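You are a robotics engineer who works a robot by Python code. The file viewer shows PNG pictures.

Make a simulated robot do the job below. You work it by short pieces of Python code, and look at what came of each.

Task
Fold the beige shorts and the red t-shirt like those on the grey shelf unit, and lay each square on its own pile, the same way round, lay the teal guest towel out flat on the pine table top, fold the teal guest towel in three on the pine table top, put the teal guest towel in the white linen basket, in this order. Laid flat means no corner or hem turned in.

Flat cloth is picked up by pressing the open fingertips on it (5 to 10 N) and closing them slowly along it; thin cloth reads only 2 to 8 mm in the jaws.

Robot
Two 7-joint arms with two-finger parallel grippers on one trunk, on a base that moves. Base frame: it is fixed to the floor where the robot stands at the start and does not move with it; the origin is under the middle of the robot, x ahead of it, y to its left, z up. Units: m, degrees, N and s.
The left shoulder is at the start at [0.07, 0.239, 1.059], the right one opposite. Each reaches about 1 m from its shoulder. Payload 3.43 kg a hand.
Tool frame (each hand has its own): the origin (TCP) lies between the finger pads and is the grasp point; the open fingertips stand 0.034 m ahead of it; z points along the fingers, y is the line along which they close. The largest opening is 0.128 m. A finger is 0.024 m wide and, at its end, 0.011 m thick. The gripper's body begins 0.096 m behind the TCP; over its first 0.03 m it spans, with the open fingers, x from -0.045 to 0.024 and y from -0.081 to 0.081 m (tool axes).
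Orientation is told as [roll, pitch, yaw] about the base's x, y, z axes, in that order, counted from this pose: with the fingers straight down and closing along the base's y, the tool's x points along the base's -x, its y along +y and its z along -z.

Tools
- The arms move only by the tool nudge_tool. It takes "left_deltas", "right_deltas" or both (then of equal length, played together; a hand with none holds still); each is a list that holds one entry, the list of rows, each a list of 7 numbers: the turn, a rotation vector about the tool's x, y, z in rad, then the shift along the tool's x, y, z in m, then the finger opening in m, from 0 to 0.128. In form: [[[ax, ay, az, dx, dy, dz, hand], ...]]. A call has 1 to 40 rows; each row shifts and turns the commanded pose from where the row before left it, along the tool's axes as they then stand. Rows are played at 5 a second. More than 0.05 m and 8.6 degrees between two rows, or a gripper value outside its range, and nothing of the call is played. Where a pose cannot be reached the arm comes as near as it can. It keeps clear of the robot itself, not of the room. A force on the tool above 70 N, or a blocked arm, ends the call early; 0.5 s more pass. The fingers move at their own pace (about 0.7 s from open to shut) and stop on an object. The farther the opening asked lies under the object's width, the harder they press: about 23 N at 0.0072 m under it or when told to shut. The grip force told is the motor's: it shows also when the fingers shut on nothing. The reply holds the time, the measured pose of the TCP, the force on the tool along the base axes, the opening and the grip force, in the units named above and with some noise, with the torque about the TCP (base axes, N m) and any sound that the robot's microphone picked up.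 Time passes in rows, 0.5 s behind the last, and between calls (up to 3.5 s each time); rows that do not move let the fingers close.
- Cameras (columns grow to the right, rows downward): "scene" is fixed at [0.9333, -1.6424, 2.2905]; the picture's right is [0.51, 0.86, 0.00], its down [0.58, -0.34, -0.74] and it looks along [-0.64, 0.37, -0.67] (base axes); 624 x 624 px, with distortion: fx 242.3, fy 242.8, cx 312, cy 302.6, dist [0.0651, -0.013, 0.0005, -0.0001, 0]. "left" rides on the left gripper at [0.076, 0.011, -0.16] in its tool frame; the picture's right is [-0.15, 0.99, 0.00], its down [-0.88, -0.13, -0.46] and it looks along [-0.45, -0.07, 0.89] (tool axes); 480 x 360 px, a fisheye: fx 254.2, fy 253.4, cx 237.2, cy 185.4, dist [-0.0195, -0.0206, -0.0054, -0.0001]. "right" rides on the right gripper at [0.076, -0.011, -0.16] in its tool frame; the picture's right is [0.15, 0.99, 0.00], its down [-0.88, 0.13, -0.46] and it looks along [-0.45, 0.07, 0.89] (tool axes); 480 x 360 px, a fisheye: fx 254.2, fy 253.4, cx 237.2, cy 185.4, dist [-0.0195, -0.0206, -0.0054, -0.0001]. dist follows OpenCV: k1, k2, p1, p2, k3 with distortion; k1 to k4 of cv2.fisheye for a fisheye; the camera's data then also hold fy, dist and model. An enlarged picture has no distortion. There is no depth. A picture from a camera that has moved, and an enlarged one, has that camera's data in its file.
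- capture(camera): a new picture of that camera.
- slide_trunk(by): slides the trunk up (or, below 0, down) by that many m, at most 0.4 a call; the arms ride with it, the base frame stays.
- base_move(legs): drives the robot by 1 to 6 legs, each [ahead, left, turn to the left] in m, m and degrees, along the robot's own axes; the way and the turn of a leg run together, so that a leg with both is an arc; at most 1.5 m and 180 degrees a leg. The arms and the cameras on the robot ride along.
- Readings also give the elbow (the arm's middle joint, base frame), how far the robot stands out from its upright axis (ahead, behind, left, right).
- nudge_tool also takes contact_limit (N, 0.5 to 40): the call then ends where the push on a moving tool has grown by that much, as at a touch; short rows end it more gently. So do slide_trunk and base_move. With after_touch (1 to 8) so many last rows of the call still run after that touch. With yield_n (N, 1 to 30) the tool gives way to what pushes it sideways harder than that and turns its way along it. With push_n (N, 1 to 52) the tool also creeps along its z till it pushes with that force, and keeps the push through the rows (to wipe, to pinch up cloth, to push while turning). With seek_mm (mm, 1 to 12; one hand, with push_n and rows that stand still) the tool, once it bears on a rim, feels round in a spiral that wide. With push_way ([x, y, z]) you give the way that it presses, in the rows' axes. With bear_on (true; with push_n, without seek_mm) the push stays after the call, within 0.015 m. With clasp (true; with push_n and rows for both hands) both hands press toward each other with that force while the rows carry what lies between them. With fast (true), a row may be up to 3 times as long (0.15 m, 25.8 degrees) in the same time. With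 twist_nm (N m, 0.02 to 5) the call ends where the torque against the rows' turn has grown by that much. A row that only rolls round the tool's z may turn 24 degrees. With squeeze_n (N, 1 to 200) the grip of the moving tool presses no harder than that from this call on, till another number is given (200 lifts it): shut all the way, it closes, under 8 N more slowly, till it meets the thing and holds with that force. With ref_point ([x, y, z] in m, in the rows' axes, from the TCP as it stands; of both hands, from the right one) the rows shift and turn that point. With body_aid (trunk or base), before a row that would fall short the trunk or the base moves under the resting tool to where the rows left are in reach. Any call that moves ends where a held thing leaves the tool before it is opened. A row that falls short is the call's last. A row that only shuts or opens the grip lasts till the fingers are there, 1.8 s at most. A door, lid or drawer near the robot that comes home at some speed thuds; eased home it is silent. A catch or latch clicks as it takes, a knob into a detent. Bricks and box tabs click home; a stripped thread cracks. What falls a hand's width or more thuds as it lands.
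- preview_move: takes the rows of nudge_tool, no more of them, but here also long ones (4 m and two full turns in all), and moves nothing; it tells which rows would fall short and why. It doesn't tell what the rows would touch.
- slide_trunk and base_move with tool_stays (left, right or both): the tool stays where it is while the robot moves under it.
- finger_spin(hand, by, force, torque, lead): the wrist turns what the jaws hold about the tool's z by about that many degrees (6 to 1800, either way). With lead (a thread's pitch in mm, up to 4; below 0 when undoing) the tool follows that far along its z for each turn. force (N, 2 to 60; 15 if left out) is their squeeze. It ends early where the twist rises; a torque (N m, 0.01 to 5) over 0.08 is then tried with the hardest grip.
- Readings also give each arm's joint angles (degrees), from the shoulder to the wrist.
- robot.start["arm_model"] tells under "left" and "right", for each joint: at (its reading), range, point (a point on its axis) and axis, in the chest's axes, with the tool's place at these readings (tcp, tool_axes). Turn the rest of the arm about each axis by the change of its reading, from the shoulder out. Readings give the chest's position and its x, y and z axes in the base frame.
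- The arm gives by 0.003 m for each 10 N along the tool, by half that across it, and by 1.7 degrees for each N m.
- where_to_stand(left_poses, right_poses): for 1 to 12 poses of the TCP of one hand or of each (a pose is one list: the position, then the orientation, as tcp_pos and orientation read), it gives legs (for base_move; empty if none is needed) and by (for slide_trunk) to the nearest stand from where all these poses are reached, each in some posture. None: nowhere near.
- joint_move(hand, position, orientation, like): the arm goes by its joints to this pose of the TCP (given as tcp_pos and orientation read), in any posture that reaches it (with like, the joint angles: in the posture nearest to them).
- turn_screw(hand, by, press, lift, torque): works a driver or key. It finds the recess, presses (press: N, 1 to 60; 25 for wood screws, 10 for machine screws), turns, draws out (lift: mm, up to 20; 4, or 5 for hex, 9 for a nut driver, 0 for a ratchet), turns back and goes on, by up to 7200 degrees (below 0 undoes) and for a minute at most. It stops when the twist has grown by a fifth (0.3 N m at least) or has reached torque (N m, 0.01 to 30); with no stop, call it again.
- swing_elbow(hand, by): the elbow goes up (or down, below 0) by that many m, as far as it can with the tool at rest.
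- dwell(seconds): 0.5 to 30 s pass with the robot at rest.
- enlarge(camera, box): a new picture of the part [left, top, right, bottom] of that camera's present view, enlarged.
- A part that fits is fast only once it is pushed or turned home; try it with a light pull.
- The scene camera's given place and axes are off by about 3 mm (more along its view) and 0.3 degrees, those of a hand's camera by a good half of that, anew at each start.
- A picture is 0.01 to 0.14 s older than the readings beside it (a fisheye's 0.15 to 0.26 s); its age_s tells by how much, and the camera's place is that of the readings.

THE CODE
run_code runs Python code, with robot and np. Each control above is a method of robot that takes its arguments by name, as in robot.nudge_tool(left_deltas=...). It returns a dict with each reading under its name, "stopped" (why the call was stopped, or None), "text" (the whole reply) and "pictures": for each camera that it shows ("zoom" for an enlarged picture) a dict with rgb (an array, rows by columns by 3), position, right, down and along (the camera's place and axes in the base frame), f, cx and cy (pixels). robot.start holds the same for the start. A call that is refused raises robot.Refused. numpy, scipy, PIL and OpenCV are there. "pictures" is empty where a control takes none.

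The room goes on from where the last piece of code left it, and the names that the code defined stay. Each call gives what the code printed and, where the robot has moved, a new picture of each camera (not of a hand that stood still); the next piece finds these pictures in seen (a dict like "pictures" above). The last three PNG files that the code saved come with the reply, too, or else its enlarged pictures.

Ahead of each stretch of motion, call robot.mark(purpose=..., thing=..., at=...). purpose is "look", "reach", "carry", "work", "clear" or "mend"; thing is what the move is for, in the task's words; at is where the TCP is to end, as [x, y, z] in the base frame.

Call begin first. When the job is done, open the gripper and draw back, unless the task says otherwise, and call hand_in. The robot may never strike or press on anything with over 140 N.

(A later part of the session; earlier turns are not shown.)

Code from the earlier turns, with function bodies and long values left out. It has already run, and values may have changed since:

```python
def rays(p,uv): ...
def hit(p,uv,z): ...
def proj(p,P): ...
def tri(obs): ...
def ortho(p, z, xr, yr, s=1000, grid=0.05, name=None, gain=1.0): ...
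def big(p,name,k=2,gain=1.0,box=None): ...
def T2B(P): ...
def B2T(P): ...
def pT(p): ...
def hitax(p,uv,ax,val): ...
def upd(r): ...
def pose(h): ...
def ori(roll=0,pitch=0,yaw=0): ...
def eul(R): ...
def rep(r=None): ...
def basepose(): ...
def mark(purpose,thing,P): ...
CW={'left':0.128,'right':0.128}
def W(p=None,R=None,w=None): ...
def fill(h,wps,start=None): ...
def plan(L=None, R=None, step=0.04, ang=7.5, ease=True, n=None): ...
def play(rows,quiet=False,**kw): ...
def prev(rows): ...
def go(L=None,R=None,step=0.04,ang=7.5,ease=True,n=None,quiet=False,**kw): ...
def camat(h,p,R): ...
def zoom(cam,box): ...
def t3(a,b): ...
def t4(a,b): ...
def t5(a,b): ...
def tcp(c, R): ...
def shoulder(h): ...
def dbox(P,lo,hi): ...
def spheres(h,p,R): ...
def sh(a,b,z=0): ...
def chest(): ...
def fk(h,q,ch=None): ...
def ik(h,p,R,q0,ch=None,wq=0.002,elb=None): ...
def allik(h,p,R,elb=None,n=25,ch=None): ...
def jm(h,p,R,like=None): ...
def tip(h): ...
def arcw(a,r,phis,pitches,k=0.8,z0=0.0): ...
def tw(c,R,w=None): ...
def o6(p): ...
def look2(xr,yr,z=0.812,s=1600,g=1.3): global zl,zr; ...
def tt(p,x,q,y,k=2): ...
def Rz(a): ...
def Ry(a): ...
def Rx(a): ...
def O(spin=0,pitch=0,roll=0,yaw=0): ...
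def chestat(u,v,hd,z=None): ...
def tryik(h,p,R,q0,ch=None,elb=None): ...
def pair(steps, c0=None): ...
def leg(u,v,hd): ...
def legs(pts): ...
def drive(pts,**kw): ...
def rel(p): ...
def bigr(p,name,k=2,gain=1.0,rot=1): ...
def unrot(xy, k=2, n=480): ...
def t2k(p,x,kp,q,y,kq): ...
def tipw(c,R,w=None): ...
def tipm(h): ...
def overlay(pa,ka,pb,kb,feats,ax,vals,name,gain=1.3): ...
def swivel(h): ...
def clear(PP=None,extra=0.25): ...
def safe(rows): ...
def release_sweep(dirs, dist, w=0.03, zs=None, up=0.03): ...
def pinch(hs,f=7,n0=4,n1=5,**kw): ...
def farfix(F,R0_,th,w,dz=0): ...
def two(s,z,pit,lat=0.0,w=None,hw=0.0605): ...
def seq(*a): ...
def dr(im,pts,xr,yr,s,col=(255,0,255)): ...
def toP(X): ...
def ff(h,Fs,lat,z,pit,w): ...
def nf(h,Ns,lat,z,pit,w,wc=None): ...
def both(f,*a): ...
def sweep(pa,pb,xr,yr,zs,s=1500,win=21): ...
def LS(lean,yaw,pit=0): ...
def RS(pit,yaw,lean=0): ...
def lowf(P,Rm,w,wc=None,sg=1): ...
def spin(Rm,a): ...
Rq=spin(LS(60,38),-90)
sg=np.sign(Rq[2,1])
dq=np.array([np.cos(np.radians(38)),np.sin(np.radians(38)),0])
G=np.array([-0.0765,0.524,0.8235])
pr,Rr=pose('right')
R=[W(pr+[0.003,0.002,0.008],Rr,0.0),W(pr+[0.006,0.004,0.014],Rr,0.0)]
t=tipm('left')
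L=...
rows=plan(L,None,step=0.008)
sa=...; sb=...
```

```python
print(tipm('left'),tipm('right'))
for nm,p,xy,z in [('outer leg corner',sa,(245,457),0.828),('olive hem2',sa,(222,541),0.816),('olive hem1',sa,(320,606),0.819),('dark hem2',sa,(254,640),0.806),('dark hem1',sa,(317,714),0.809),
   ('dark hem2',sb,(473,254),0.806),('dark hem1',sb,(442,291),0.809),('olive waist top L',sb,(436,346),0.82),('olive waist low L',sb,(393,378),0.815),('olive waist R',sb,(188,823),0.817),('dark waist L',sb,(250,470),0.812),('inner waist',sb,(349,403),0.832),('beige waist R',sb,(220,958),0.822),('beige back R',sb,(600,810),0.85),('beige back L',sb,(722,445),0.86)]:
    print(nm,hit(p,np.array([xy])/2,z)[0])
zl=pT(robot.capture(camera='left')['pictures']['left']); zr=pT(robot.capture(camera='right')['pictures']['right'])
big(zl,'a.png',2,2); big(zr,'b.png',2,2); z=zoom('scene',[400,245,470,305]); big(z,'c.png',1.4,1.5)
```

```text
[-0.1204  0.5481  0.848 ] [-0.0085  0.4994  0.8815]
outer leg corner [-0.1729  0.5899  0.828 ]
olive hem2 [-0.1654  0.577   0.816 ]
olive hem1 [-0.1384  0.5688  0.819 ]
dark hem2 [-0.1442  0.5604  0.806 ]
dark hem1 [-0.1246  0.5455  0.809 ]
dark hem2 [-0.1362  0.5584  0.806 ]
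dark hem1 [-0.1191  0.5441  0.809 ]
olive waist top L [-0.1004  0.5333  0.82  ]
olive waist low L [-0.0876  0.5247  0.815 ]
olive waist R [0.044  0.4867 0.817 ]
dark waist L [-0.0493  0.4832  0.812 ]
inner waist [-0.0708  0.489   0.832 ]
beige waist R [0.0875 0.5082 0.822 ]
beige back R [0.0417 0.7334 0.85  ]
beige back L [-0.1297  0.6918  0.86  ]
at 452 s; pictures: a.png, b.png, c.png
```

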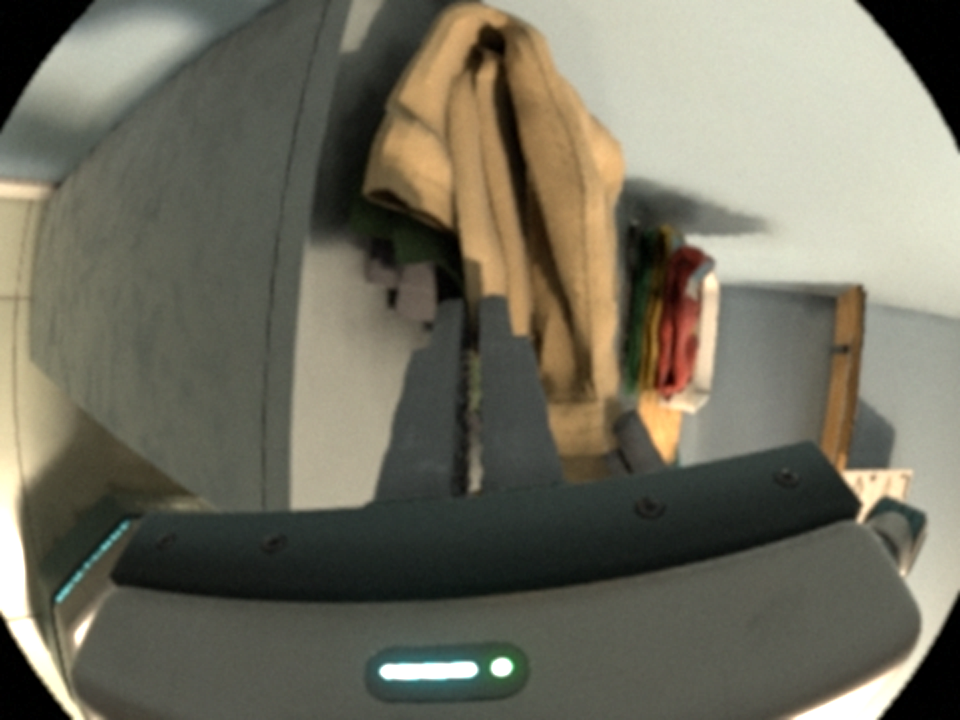

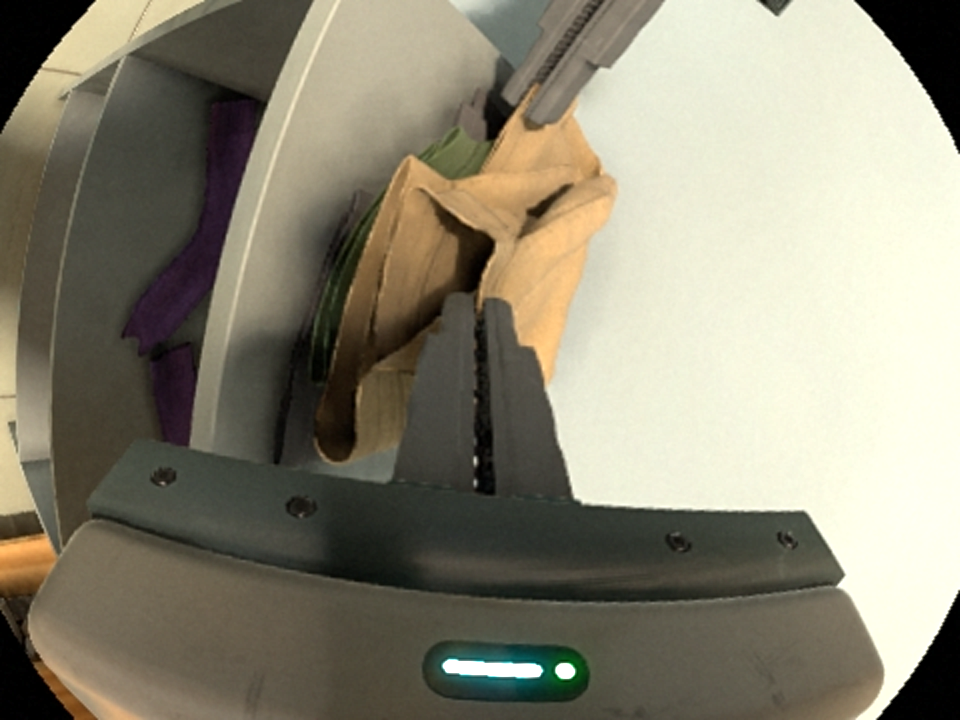

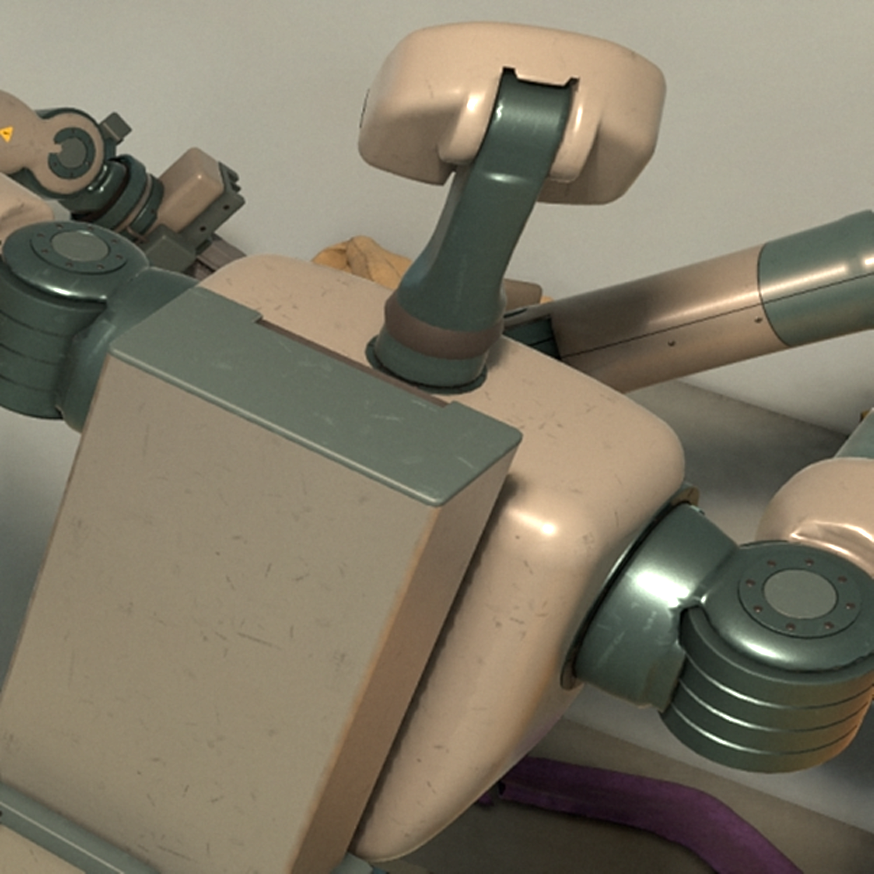

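```python
Rg=RS(57,10)
R=[tipw([-0.025,0.503,0.866],RS(57,13),0.0),tipw([-0.037,0.507,0.851],Rg,0.0)]
rows=plan(None,R,step=0.01)
if safe(rows):
    mark('mend','beige shorts',R[-1][0]); play(rows,quiet=True); CW['right']=0.003
    P=np.array([-0.037,0.507,0.850])
    R=[lowf(P,Rg,0.018),lowf(P+[0.003,-0.02,0.004],Rg,0.02),lowf(P+[0.01,-0.045,0.018],Rg,0.022),tipw([0.02,0.46,0.90],RS(35,5),0.035),tipw([0.035,0.47,0.91],RS(15,0),0.04)]
    rows=plan(None,R,step=0.025)
    if safe(rows): play(rows)
    sb=zoom('right',[160,0,400,240]); big(sb,'b.png',2,2.2)
    ortho(sb,0.82,(-0.2,0.15),(0.42,0.74),s=2400,gain=2.2,name='o2.png')
```

```text
clear right wallshelf 0.600 back 0.889 side 0.275 table 0.389  wrist dist 0.42..0.46
6 rows: every row is in reach
  >> right joints allow a turn about the tool's z of: [170.0, -70.0]
 clear right wallshelf 0.570 back 0.854 side 0.205 table 0.418  wrist dist 0.42..0.53
10 rows: every row is in reach
  >> right joints allow a turn about the tool's z of: [170.0, -160.0]
t 456.4 stopped: None
  left P [-0.1475  0.5354  0.8648] rpy [ 59.9  -0.2 -64. ] F [ 0.1  2.2 -1.2] w 0.0048 gf 23.3 elb [-0.57  0.23  1.09] q [89.7, 77.2, -109.9, 118.3, -66.5, 15.2, 52.6]
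  right P [0.035  0.4609 0.9426] rpy [15.   0.1 -0.1] F [ 0.5  0.5 -0.6] w 0.0405 gf 0.0 elb [0.36 0.32 1.24] q [109.4, 4.6, -101.4, 103.6, -88.6, 75.1, -2.8]
at 456 s; pictures: scene, right, b.png, o2.png
```

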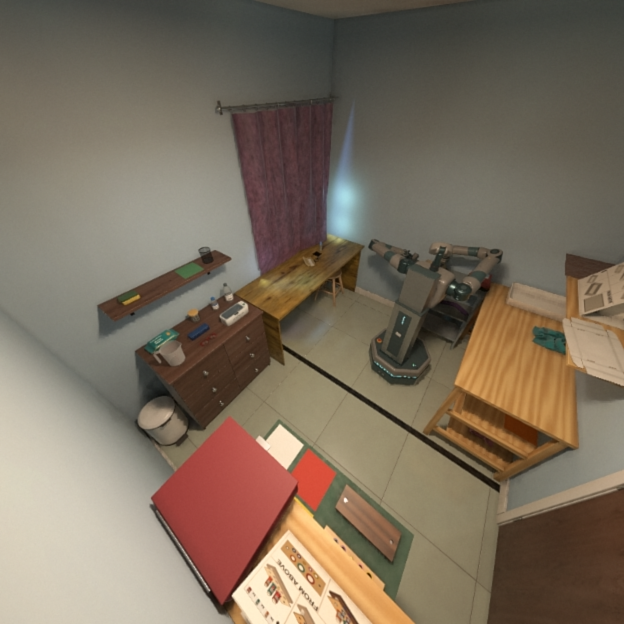

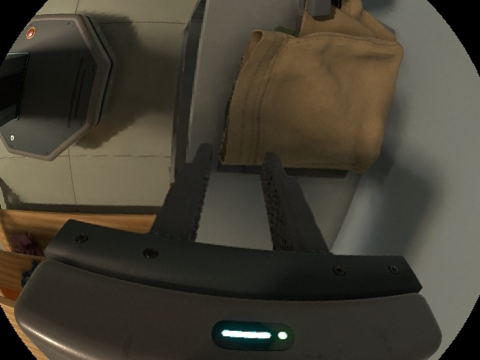

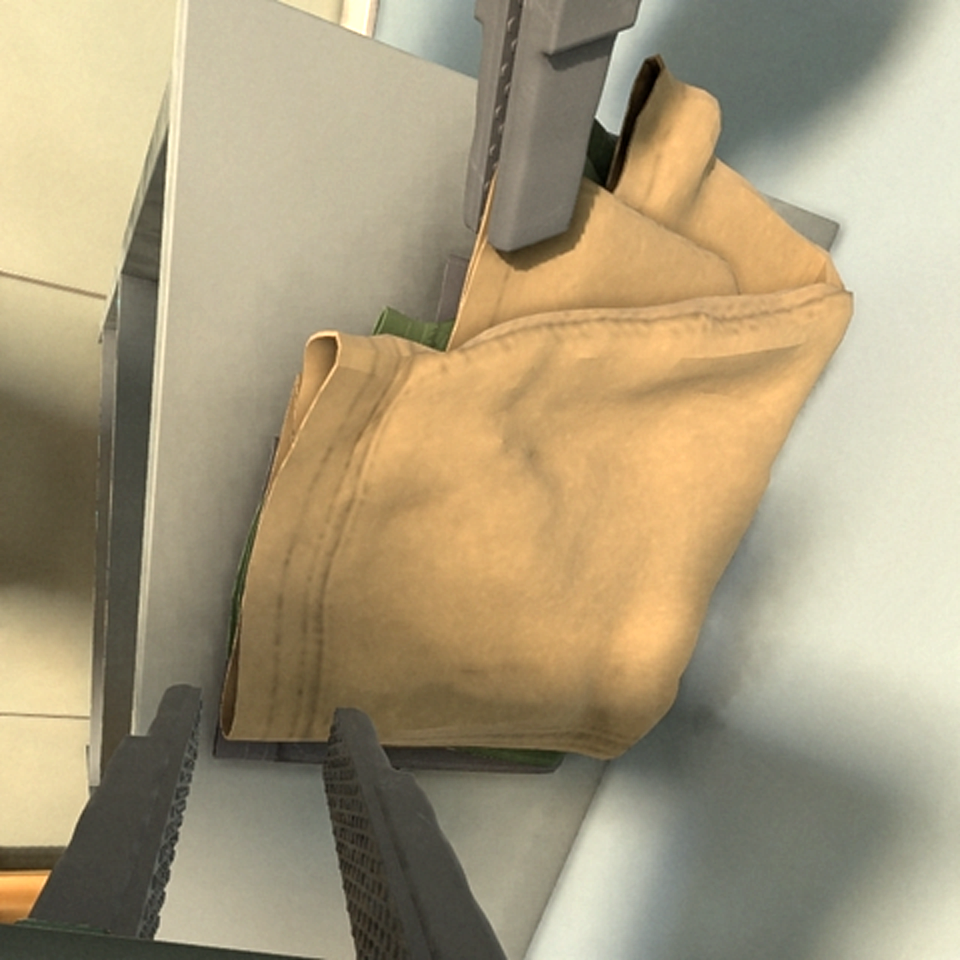

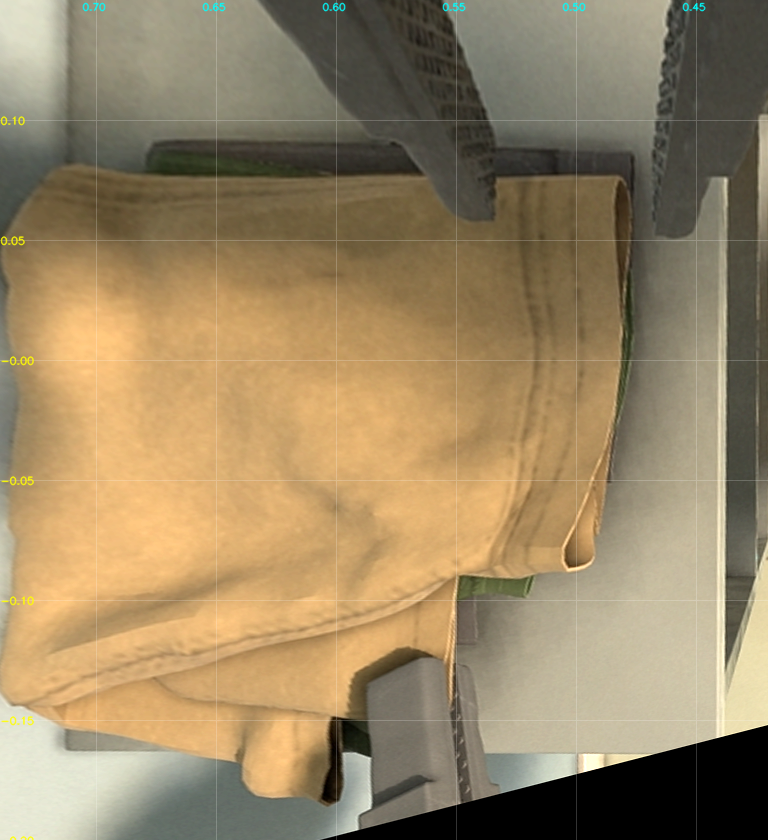

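```python
pl,Rl=pose('left'); t=tipm('left'); CW['left']=0.005
Rq2=spin(LS(62,20),-90)
L=[tipw(t+[0,0,-0.004],Rl,0.022),tipw(t-0.04*Rl[:,2]+[0,0,-0.012],Rl,0.026),tipw([-0.20,0.55,0.862],Rq2,0.036),lowf([-0.215,0.588,0.835],Rq2,0.04,sg=sg)]
Rg=RS(57,10); pr,Rr=pose('right')
R=[W(pr+[-0.002,-0.004,0.001],Rr,0.04),tipw([0.0,0.455,0.915],RS(25,4),0.04),tipw([-0.06,0.45,0.905],RS(43,8),0.035),tipw([-0.105,0.475,0.875],Rg,0.03)]
rows=plan(L,R,step=0.022)
if safe(rows):
    mark('mend','beige shorts',R[-1][0]); play(rows)
    sb=zoom('right',[170,50,350,220]); big(sb,'b.png',2,2.2)
    sa=zoom('left',[150,60,340,230]); big(sa,'c.png',2,2.2)
```

```text
clear left wallshelf 0.933 back 1.228 side 0.092 table 0.649  wrist dist 0.45..0.55
 clear right wallshelf 0.568 back 0.856 side 0.206 table 0.439  wrist dist 0.46..0.53
9 rows: every row is in reach
  >> left joints allow a turn about the tool's z of: [190.0, -180.0] | right joints allow a turn about the tool's z of: [170.0, -30.0]
t 459.6 stopped: None
  left P [-0.2341  0.5812  0.8684] rpy [ 62.2  -0.1 -70.1] F [-1.7  3.1  0.1] w 0.0398 gf 0.2 elb [-0.58  0.22  1.08] q [78.7, 78.8, -95.9, 99.2, -30.0, 36.0, 10.3]
  right P [-0.0992  0.4474  0.8934] rpy [57.2 -0.1 10. ] F [ 0.6  2.5 -0.6] w 0.0305 gf 0.1 elb [0.2  0.34 1.21] q [107.4, -17.1, -115.6, 114.9, -141.4, 82.9, 36.7]
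at 460 s; pictures: scene, right, left, b.png, c.png
```

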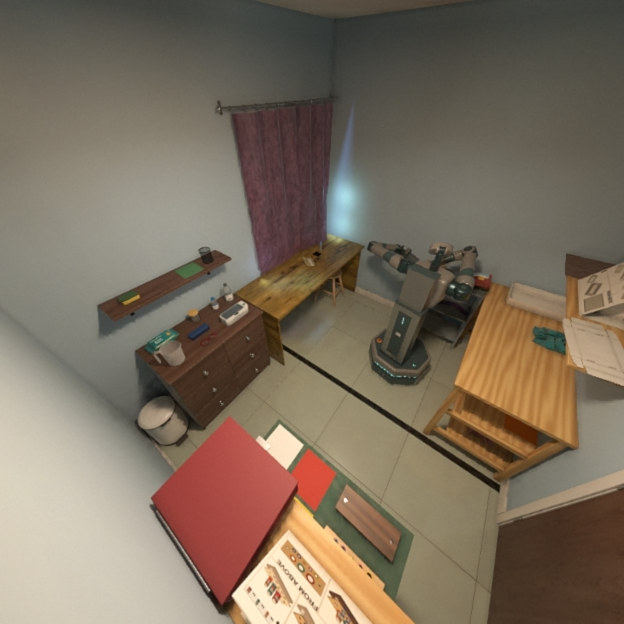

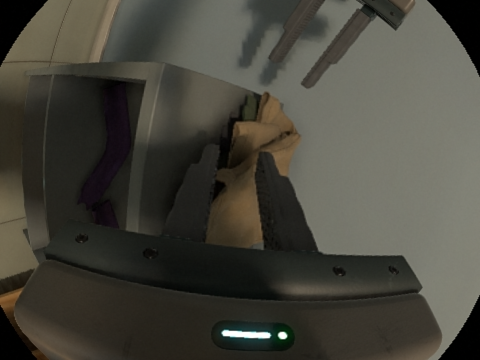

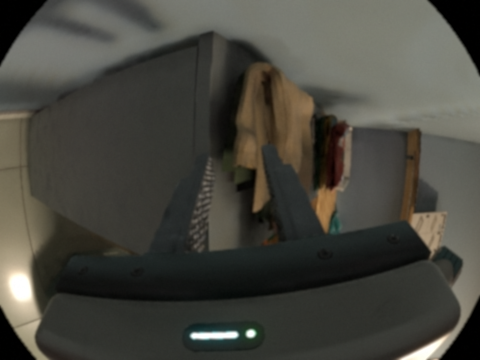

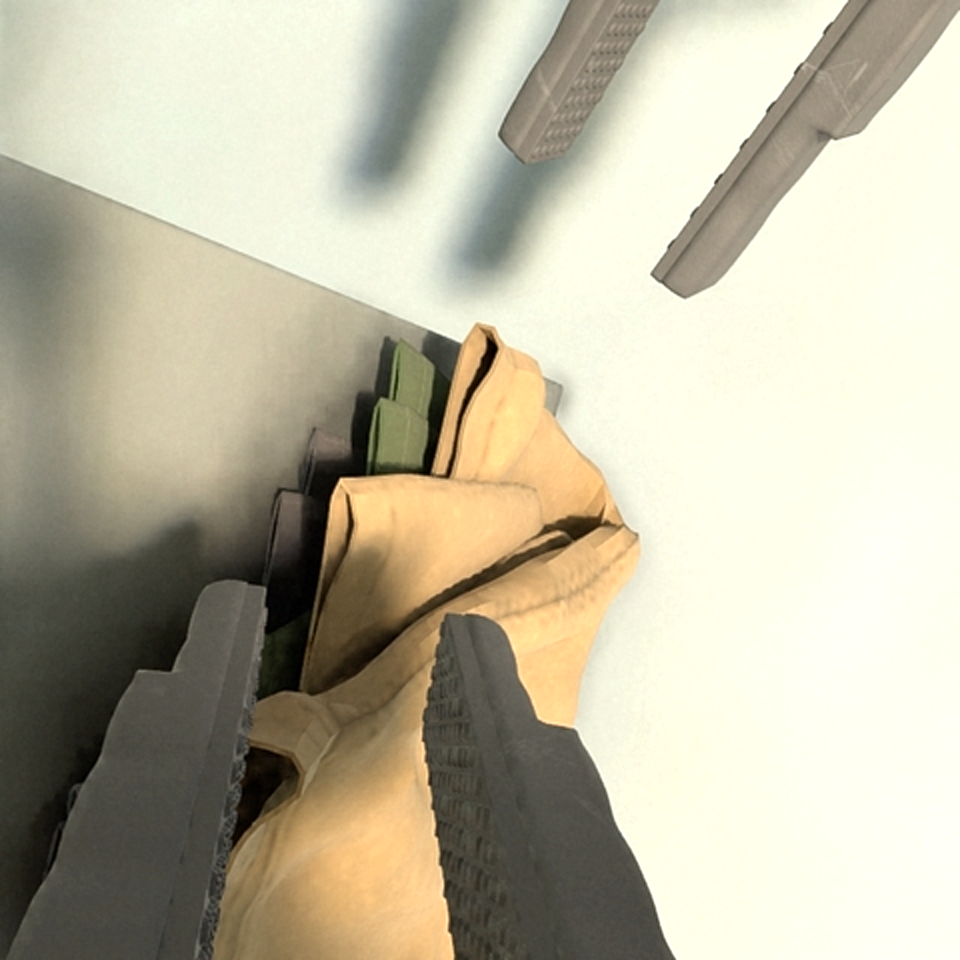

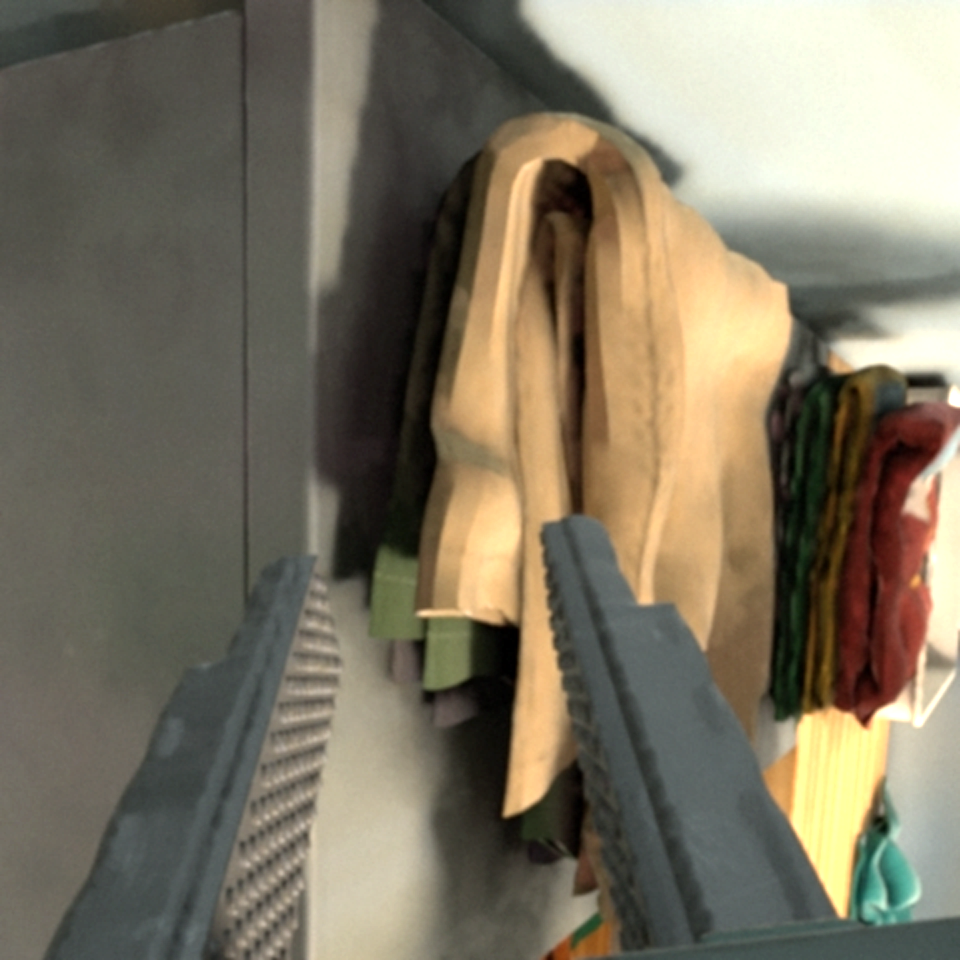

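```python
for nm,a,b in [('inner leg',(505,816),(343,479)),('outer leg',(418,613),(480,324)),('olive hem2',(371,636),(401,339)),('olive hem1',(425,689),(382,398)),('dark2',(391,680),(316,429)),('dark1',(434,724),(277,491))]:
    X,e=tri([(sa,(a[0]/2,a[1]/2)),(sb,(b[0]/2,b[1]/2))]); print(nm,X,e)
print(hitax(sb,np.array([(343,479),(328,520),(318,580),(305,650),(301,690)])/2,1,0.534))
print(hitax(sb,np.array([(480,324),(462,350),(447,410),(433,470),(497,335),(490,370)])/2,1,0.588))
```

```text
inner leg [-0.1313  0.5266  0.8349] [0.0014, 0.0014]
outer leg [-0.1743  0.5834  0.8314] [0.0012, 0.0012]
olive hem2 [-0.1659  0.5761  0.8137] [0.0011, 0.0011]
olive hem1 [-0.1504  0.5619  0.8203] [0.0012, 0.0012]
dark2 [-0.1387  0.5612  0.8034] [0.0013, 0.0013]
dark1 [-0.1214  0.5463  0.8064] [0.0004, 0.0004]
[[-0.13    0.534   0.8321]
 [-0.1198  0.534   0.8307]
 [-0.1054  0.534   0.8319]
 [-0.0879  0.534   0.833 ]
 [-0.0779  0.534   0.8346]]
[[-0.1741  0.588   0.8304]
 [-0.1668  0.588   0.8272]
 [-0.151   0.588   0.8274]
 [-0.1348  0.588   0.828 ]
 [-0.1723  0.588   0.836 ]
 [-0.1635  0.588   0.8367]]
at 460 s; pictures: none, as the robot has not moved
```

```python
GR=np.array([-0.120,0.546,0.824]); GL=np.array([-0.160,0.603,0.825])
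L=[lowf(GL+[-0.028,-0.010,0.0],Rq2,0.032,sg=sg),lowf(GL,Rq2,0.030,sg=sg)]
R=[lowf(GR+[0.003,-0.035,0.003],Rg,0.026),lowf(GR,Rg,0.024)]
rows=plan(L,R,step=0.012)
if safe(rows):
    mark('mend','beige shorts',L[-1][0]); play(rows,quiet=True)
    rows=plan([lowf(GL+[0,0,0.003],Rq2,0.012,sg=sg)],[lowf(GR+[0,0,0.005],Rg,0.012)],step=0.004,ease=False)
    for h in rows: rows[h]+=[[0,0,0,0,0,0,0.0]]
    play(rows)
    sb=zoom('right',[170,50,350,220]); big(sb,'b.png',2,2.2)
    sa=zoom('left',[150,40,340,230]); big(sa,'c.png',2,2.2)
```

```text
clear left wallshelf 0.966 back 1.269 side 0.078 table 0.686  wrist dist 0.55..0.55
 clear right wallshelf 0.677 back 0.967 side 0.229 table 0.492  wrist dist 0.48..0.55
9 rows: every row is in reach
  >> left joints allow a turn about the tool's z of: [200.0, -190.0] | right joints allow a turn about the tool's z of: [170.0, -30.0]
  >> left joints allow a turn about the tool's z of: [200.0, -190.0] | right joints allow a turn about the tool's z of: [170.0, -30.0]
t 467.7 stopped: None
  left P [-0.1852  0.5942  0.8498] rpy [ 61.7  -0.1 -70.1] F [-0.8  2.7  0.1] w 0.0029 gf 11.3 elb [-0.56  0.25  1.07] q [80.7, 73.4, -100.2, 99.9, -31.5, 29.7, 12.8]
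  right P [-0.1159  0.5218  0.852 ] rpy [57.2 -0.1 10. ] F [ 0.2  2.  -1. ] w 0.0086 gf 15.2 elb [0.2  0.35 1.17] q [101.0, -17.4, -119.2, 100.3, -145.4, 73.8, 29.8]
at 468 s; pictures: scene, right, left, b.png, c.png
```

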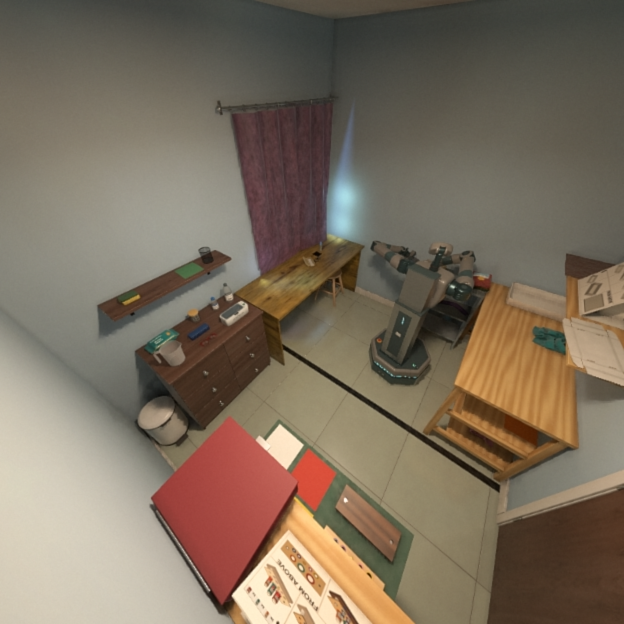

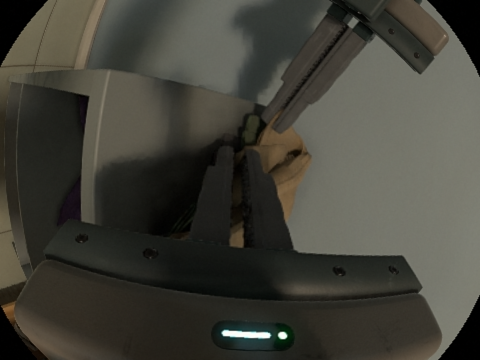

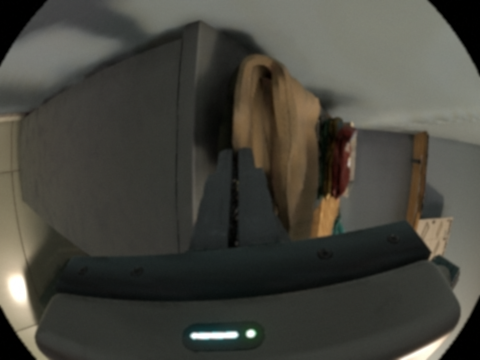

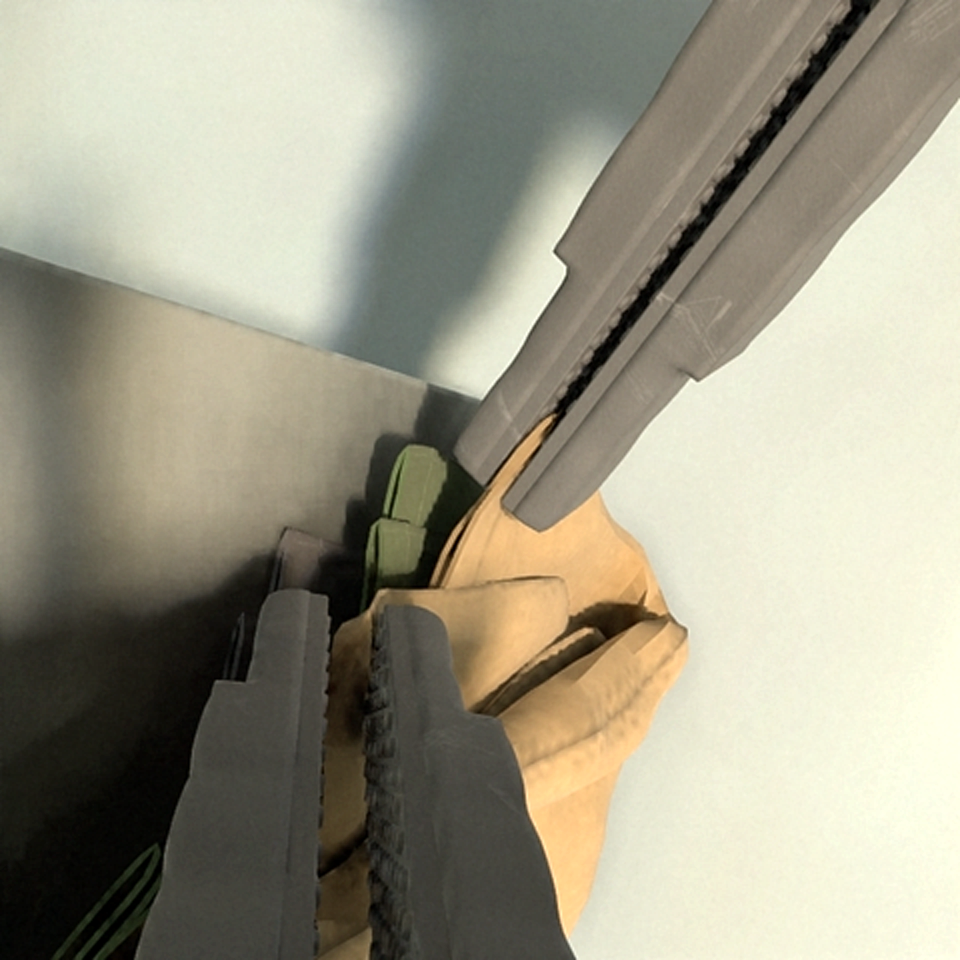

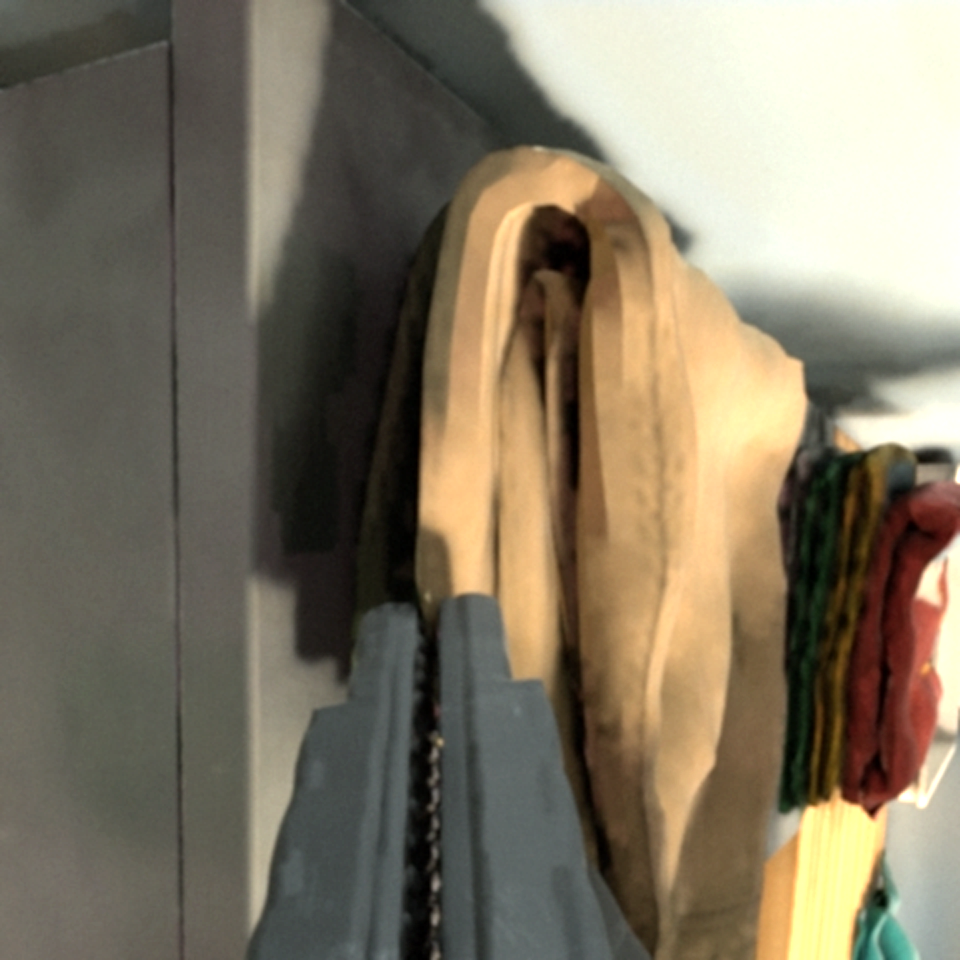

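```python
tl,tr=tipm('left'),tipm('right'); print(tl,tr)
L=[tipw(tl+[0.001,-0.002,0.001],Rq2,0.0),tipw(tl+[0.012,-0.018,0.003],Rz(4)@Rq2,0.0),tipw(tl+[0.026,-0.036,0.004],Rz(9)@Rq2,0.0)]
R=[tipw(tr+[0.001,-0.004,0.028],Rg,0.0),tipw(tr+[0.003,-0.003,0.036],Rg,0.0),tipw(tr+[0.004,-0.002,0.038],Rg,0.0)]
rows=plan(L,R,step=0.008)
if safe(rows):
    play(rows)
    sb=zoom('right',[130,60,330,240]); big(sb,'b.png',2,2.2)
    sa=zoom('left',[150,40,370,260]); big(sa,'c.png',2,2.2)
```

```text
[-0.157   0.6043  0.8337] [-0.1209  0.5499  0.8336]
 clear left wallshelf 0.946 back 1.239 side 0.078 table 0.656  wrist dist 0.47..0.55
 clear right wallshelf 0.667 back 0.957 side 0.232 table 0.497  wrist dist 0.54..0.55
11 rows: every row is in reach
  >> left joints allow a turn about the tool's z of: [230.0, -220.0] | right joints allow a turn about the tool's z of: [180.0, -40.0]
t 471.2 stopped: None
  left P [-0.1568  0.554   0.8534] rpy [ 62.2   0.2 -61.1] F [-2.2  3.5 -0.9] w 0.0029 gf 11.1 elb [-0.57  0.24  1.1 ] q [94.3, 75.9, -118.4, 115.7, -51.0, 8.8, 37.2]
  right P [-0.1115  0.5203  0.8899] rpy [57.2 -0.1 10. ] F [ 0.5  2.8 -1.5] w 0.0085 gf 14.9 elb [0.21 0.34 1.19] q [104.6, -15.7, -115.9, 102.7, -142.3, 74.3, 27.8]
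at 472 s; pictures: scene, right, left, b.png, c.png
```

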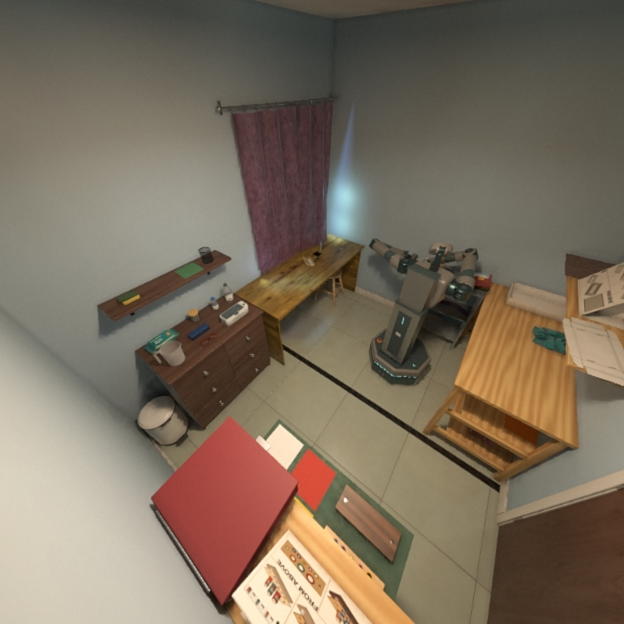

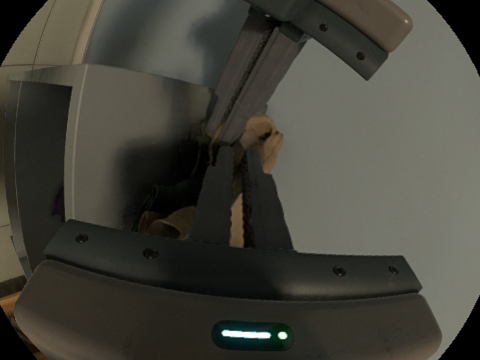

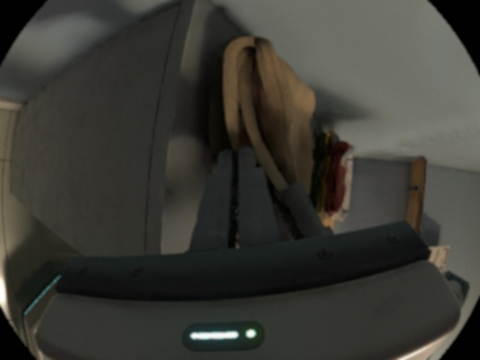

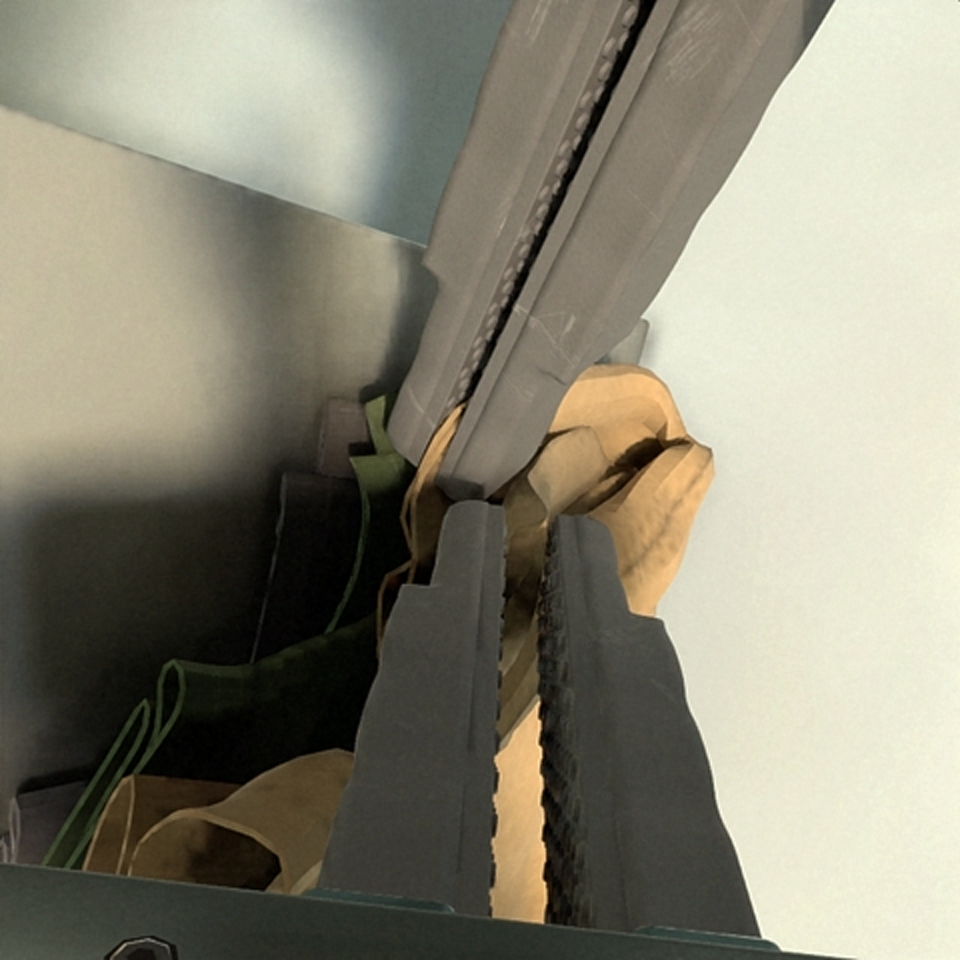

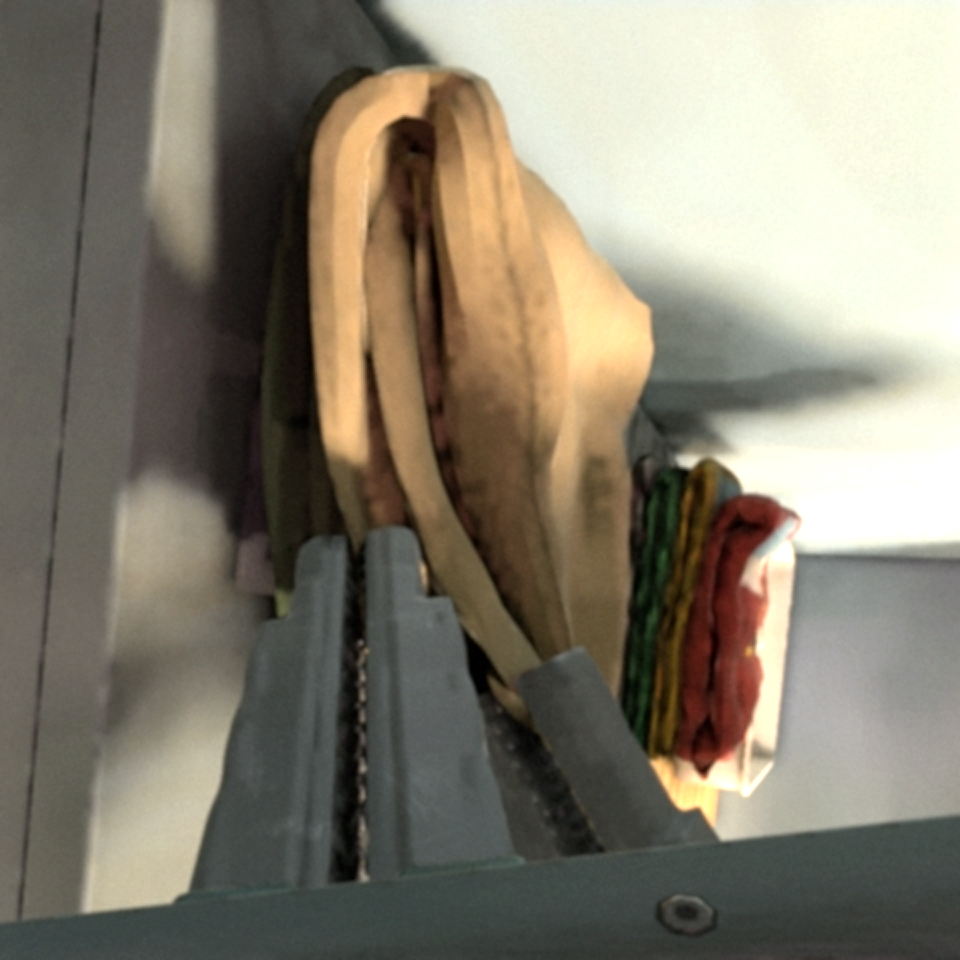

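```python
for nm,p,xy,z in [('olive waist top L',sb,(175,660),0.82),('olive waist low L',sb,(145,703),0.815),('olive hem1',sb,(352,457),0.82),('olive hem2',sb,(368,402),0.814),('dark2',sb,(322,400),0.804),('dark1',sb,(282,476),0.807),('inner waist',sb,(130,777),0.832),('dark waist L',sb,(15,800),0.812),('top waist',sb,(190,812),0.853)]:
    print(nm,hit(p,np.array([xy])/2,z)[0])
```

```text
olive waist top L [-0.0817  0.5121  0.82  ]
olive waist low L [-0.0704  0.5106  0.815 ]
olive hem1 [-0.124   0.5553  0.82  ]
olive hem2 [-0.1355  0.5649  0.814 ]
dark2 [-0.1331  0.5608  0.804 ]
dark1 [-0.1159  0.5484  0.807 ]
inner waist [-0.0657  0.4937  0.832 ]
dark waist L [-0.054  0.485  0.812]
top waist [-0.0701  0.4885  0.853 ]
at 472 s; pictures: none, as the robot has not moved
```

```python
pl,Rl=pose('left'); tl=tipm('left'); tr=tipm('right'); CW['left']=0.003
hl=Rl[:,2].copy(); hl[2]=0; hl/=np.linalg.norm(hl); hr=Rg[:,2].copy(); hr[2]=0; hr/=np.linalg.norm(hr)
L=[tipw(tl+[0,0,0.001],Rl,0.016),tipw(tl-0.025*hl+[0,0,0.003],Rl,0.017),tipw(tl-0.06*hl+[0,0,0.015],Rl,0.02),tipw([-0.20,0.535,0.875],Rl,0.03)]
R=[tipw(tr,Rg,0.0),tipw(tr+[0,0,-0.002],Rg,0.0),tipw(tr+[-0.003,0,-0.014],Rg,0.0),tipw([-0.123,0.549,0.843],Rg,0.0)]
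rows=plan(L,R,step=0.013)
if safe(rows):
    mark('clear','beige shorts',L[-1][0]); play(rows,quiet=True); CW['right']=0.009
    tr=tipm('right')
    R=[tipw(tr+[0,0,0.002],Rg,0.022),tipw(tr-0.022*hr+[0,0,0.004],Rg,0.022),tipw(tr-0.05*hr+[0,0,0.025],Rg,0.025),tipw([-0.04,0.455,0.94],RS(35,5,3),0.04),tipw([0.12,0.47,1.0],RS(14,0,10),0.05)]
    L=[W(),W(),tipw([-0.21,0.52,0.89],spin(LS(58,22),-80),0.03),tipw([-0.20,0.49,0.95],spin(LS(38,12),-40),0.04),tipw([-0.17,0.48,1.0],LS(12,0,10),0.05)]
    rows=plan(L,R,step=0.03)
    if safe(rows):
        play(rows)
        look2((-0.2,0.15),(0.42,0.74),z=0.835,s=2400,g=2.0); sa=zoom('left',[115,0,285,170]); big(sa,'a.png',2,2.2)
```

```text
clear left wallshelf 0.945 back 1.238 side 0.144 table 0.656  wrist dist 0.46..0.47
 clear right wallshelf 0.667 back 0.957 side 0.233 table 0.501  wrist dist 0.54..0.55
9 rows: every row is in reach
  >> left joints allow a turn about the tool's z of: [200.0, -140.0] | right joints allow a turn about the tool's z of: [170.0, -30.0]
 clear left wallshelf 0.874 back 1.164 side 0.165 table 0.686  wrist dist 0.44..0.47
 clear right wallshelf 0.500 back 0.770 side 0.202 table 0.406  wrist dist 0.47..0.55
19 rows: every row is in reach
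  >> left joints allow a turn about the tool's z of: [150.0, -190.0] | right joints allow a turn about the tool's z of: [230.0, -150.0]
t 478.8 stopped: None
  left P [-0.1774  0.4748  1.0329] rpy [-10.   11.8 178.1] F [0.  0.9 0. ] w 0.0499 gf 0.1 elb [-0.52  0.28  1.2 ] q [117.2, 65.2, -96.5, 121.8, -75.6, 84.7, -21.9]
  right P [0.1248 0.4623 1.0336] rpy [14.2  9.3  2.6] F [0.3 0.5 0.2] w 0.0495 gf 0.0 elb [0.48 0.27 1.26] q [112.1, 21.8, -93.4, 107.3, -79.8, 75.3, -17.0]
at 479 s; pictures: scene, right, left, o1.png, o2.png, a.png
```

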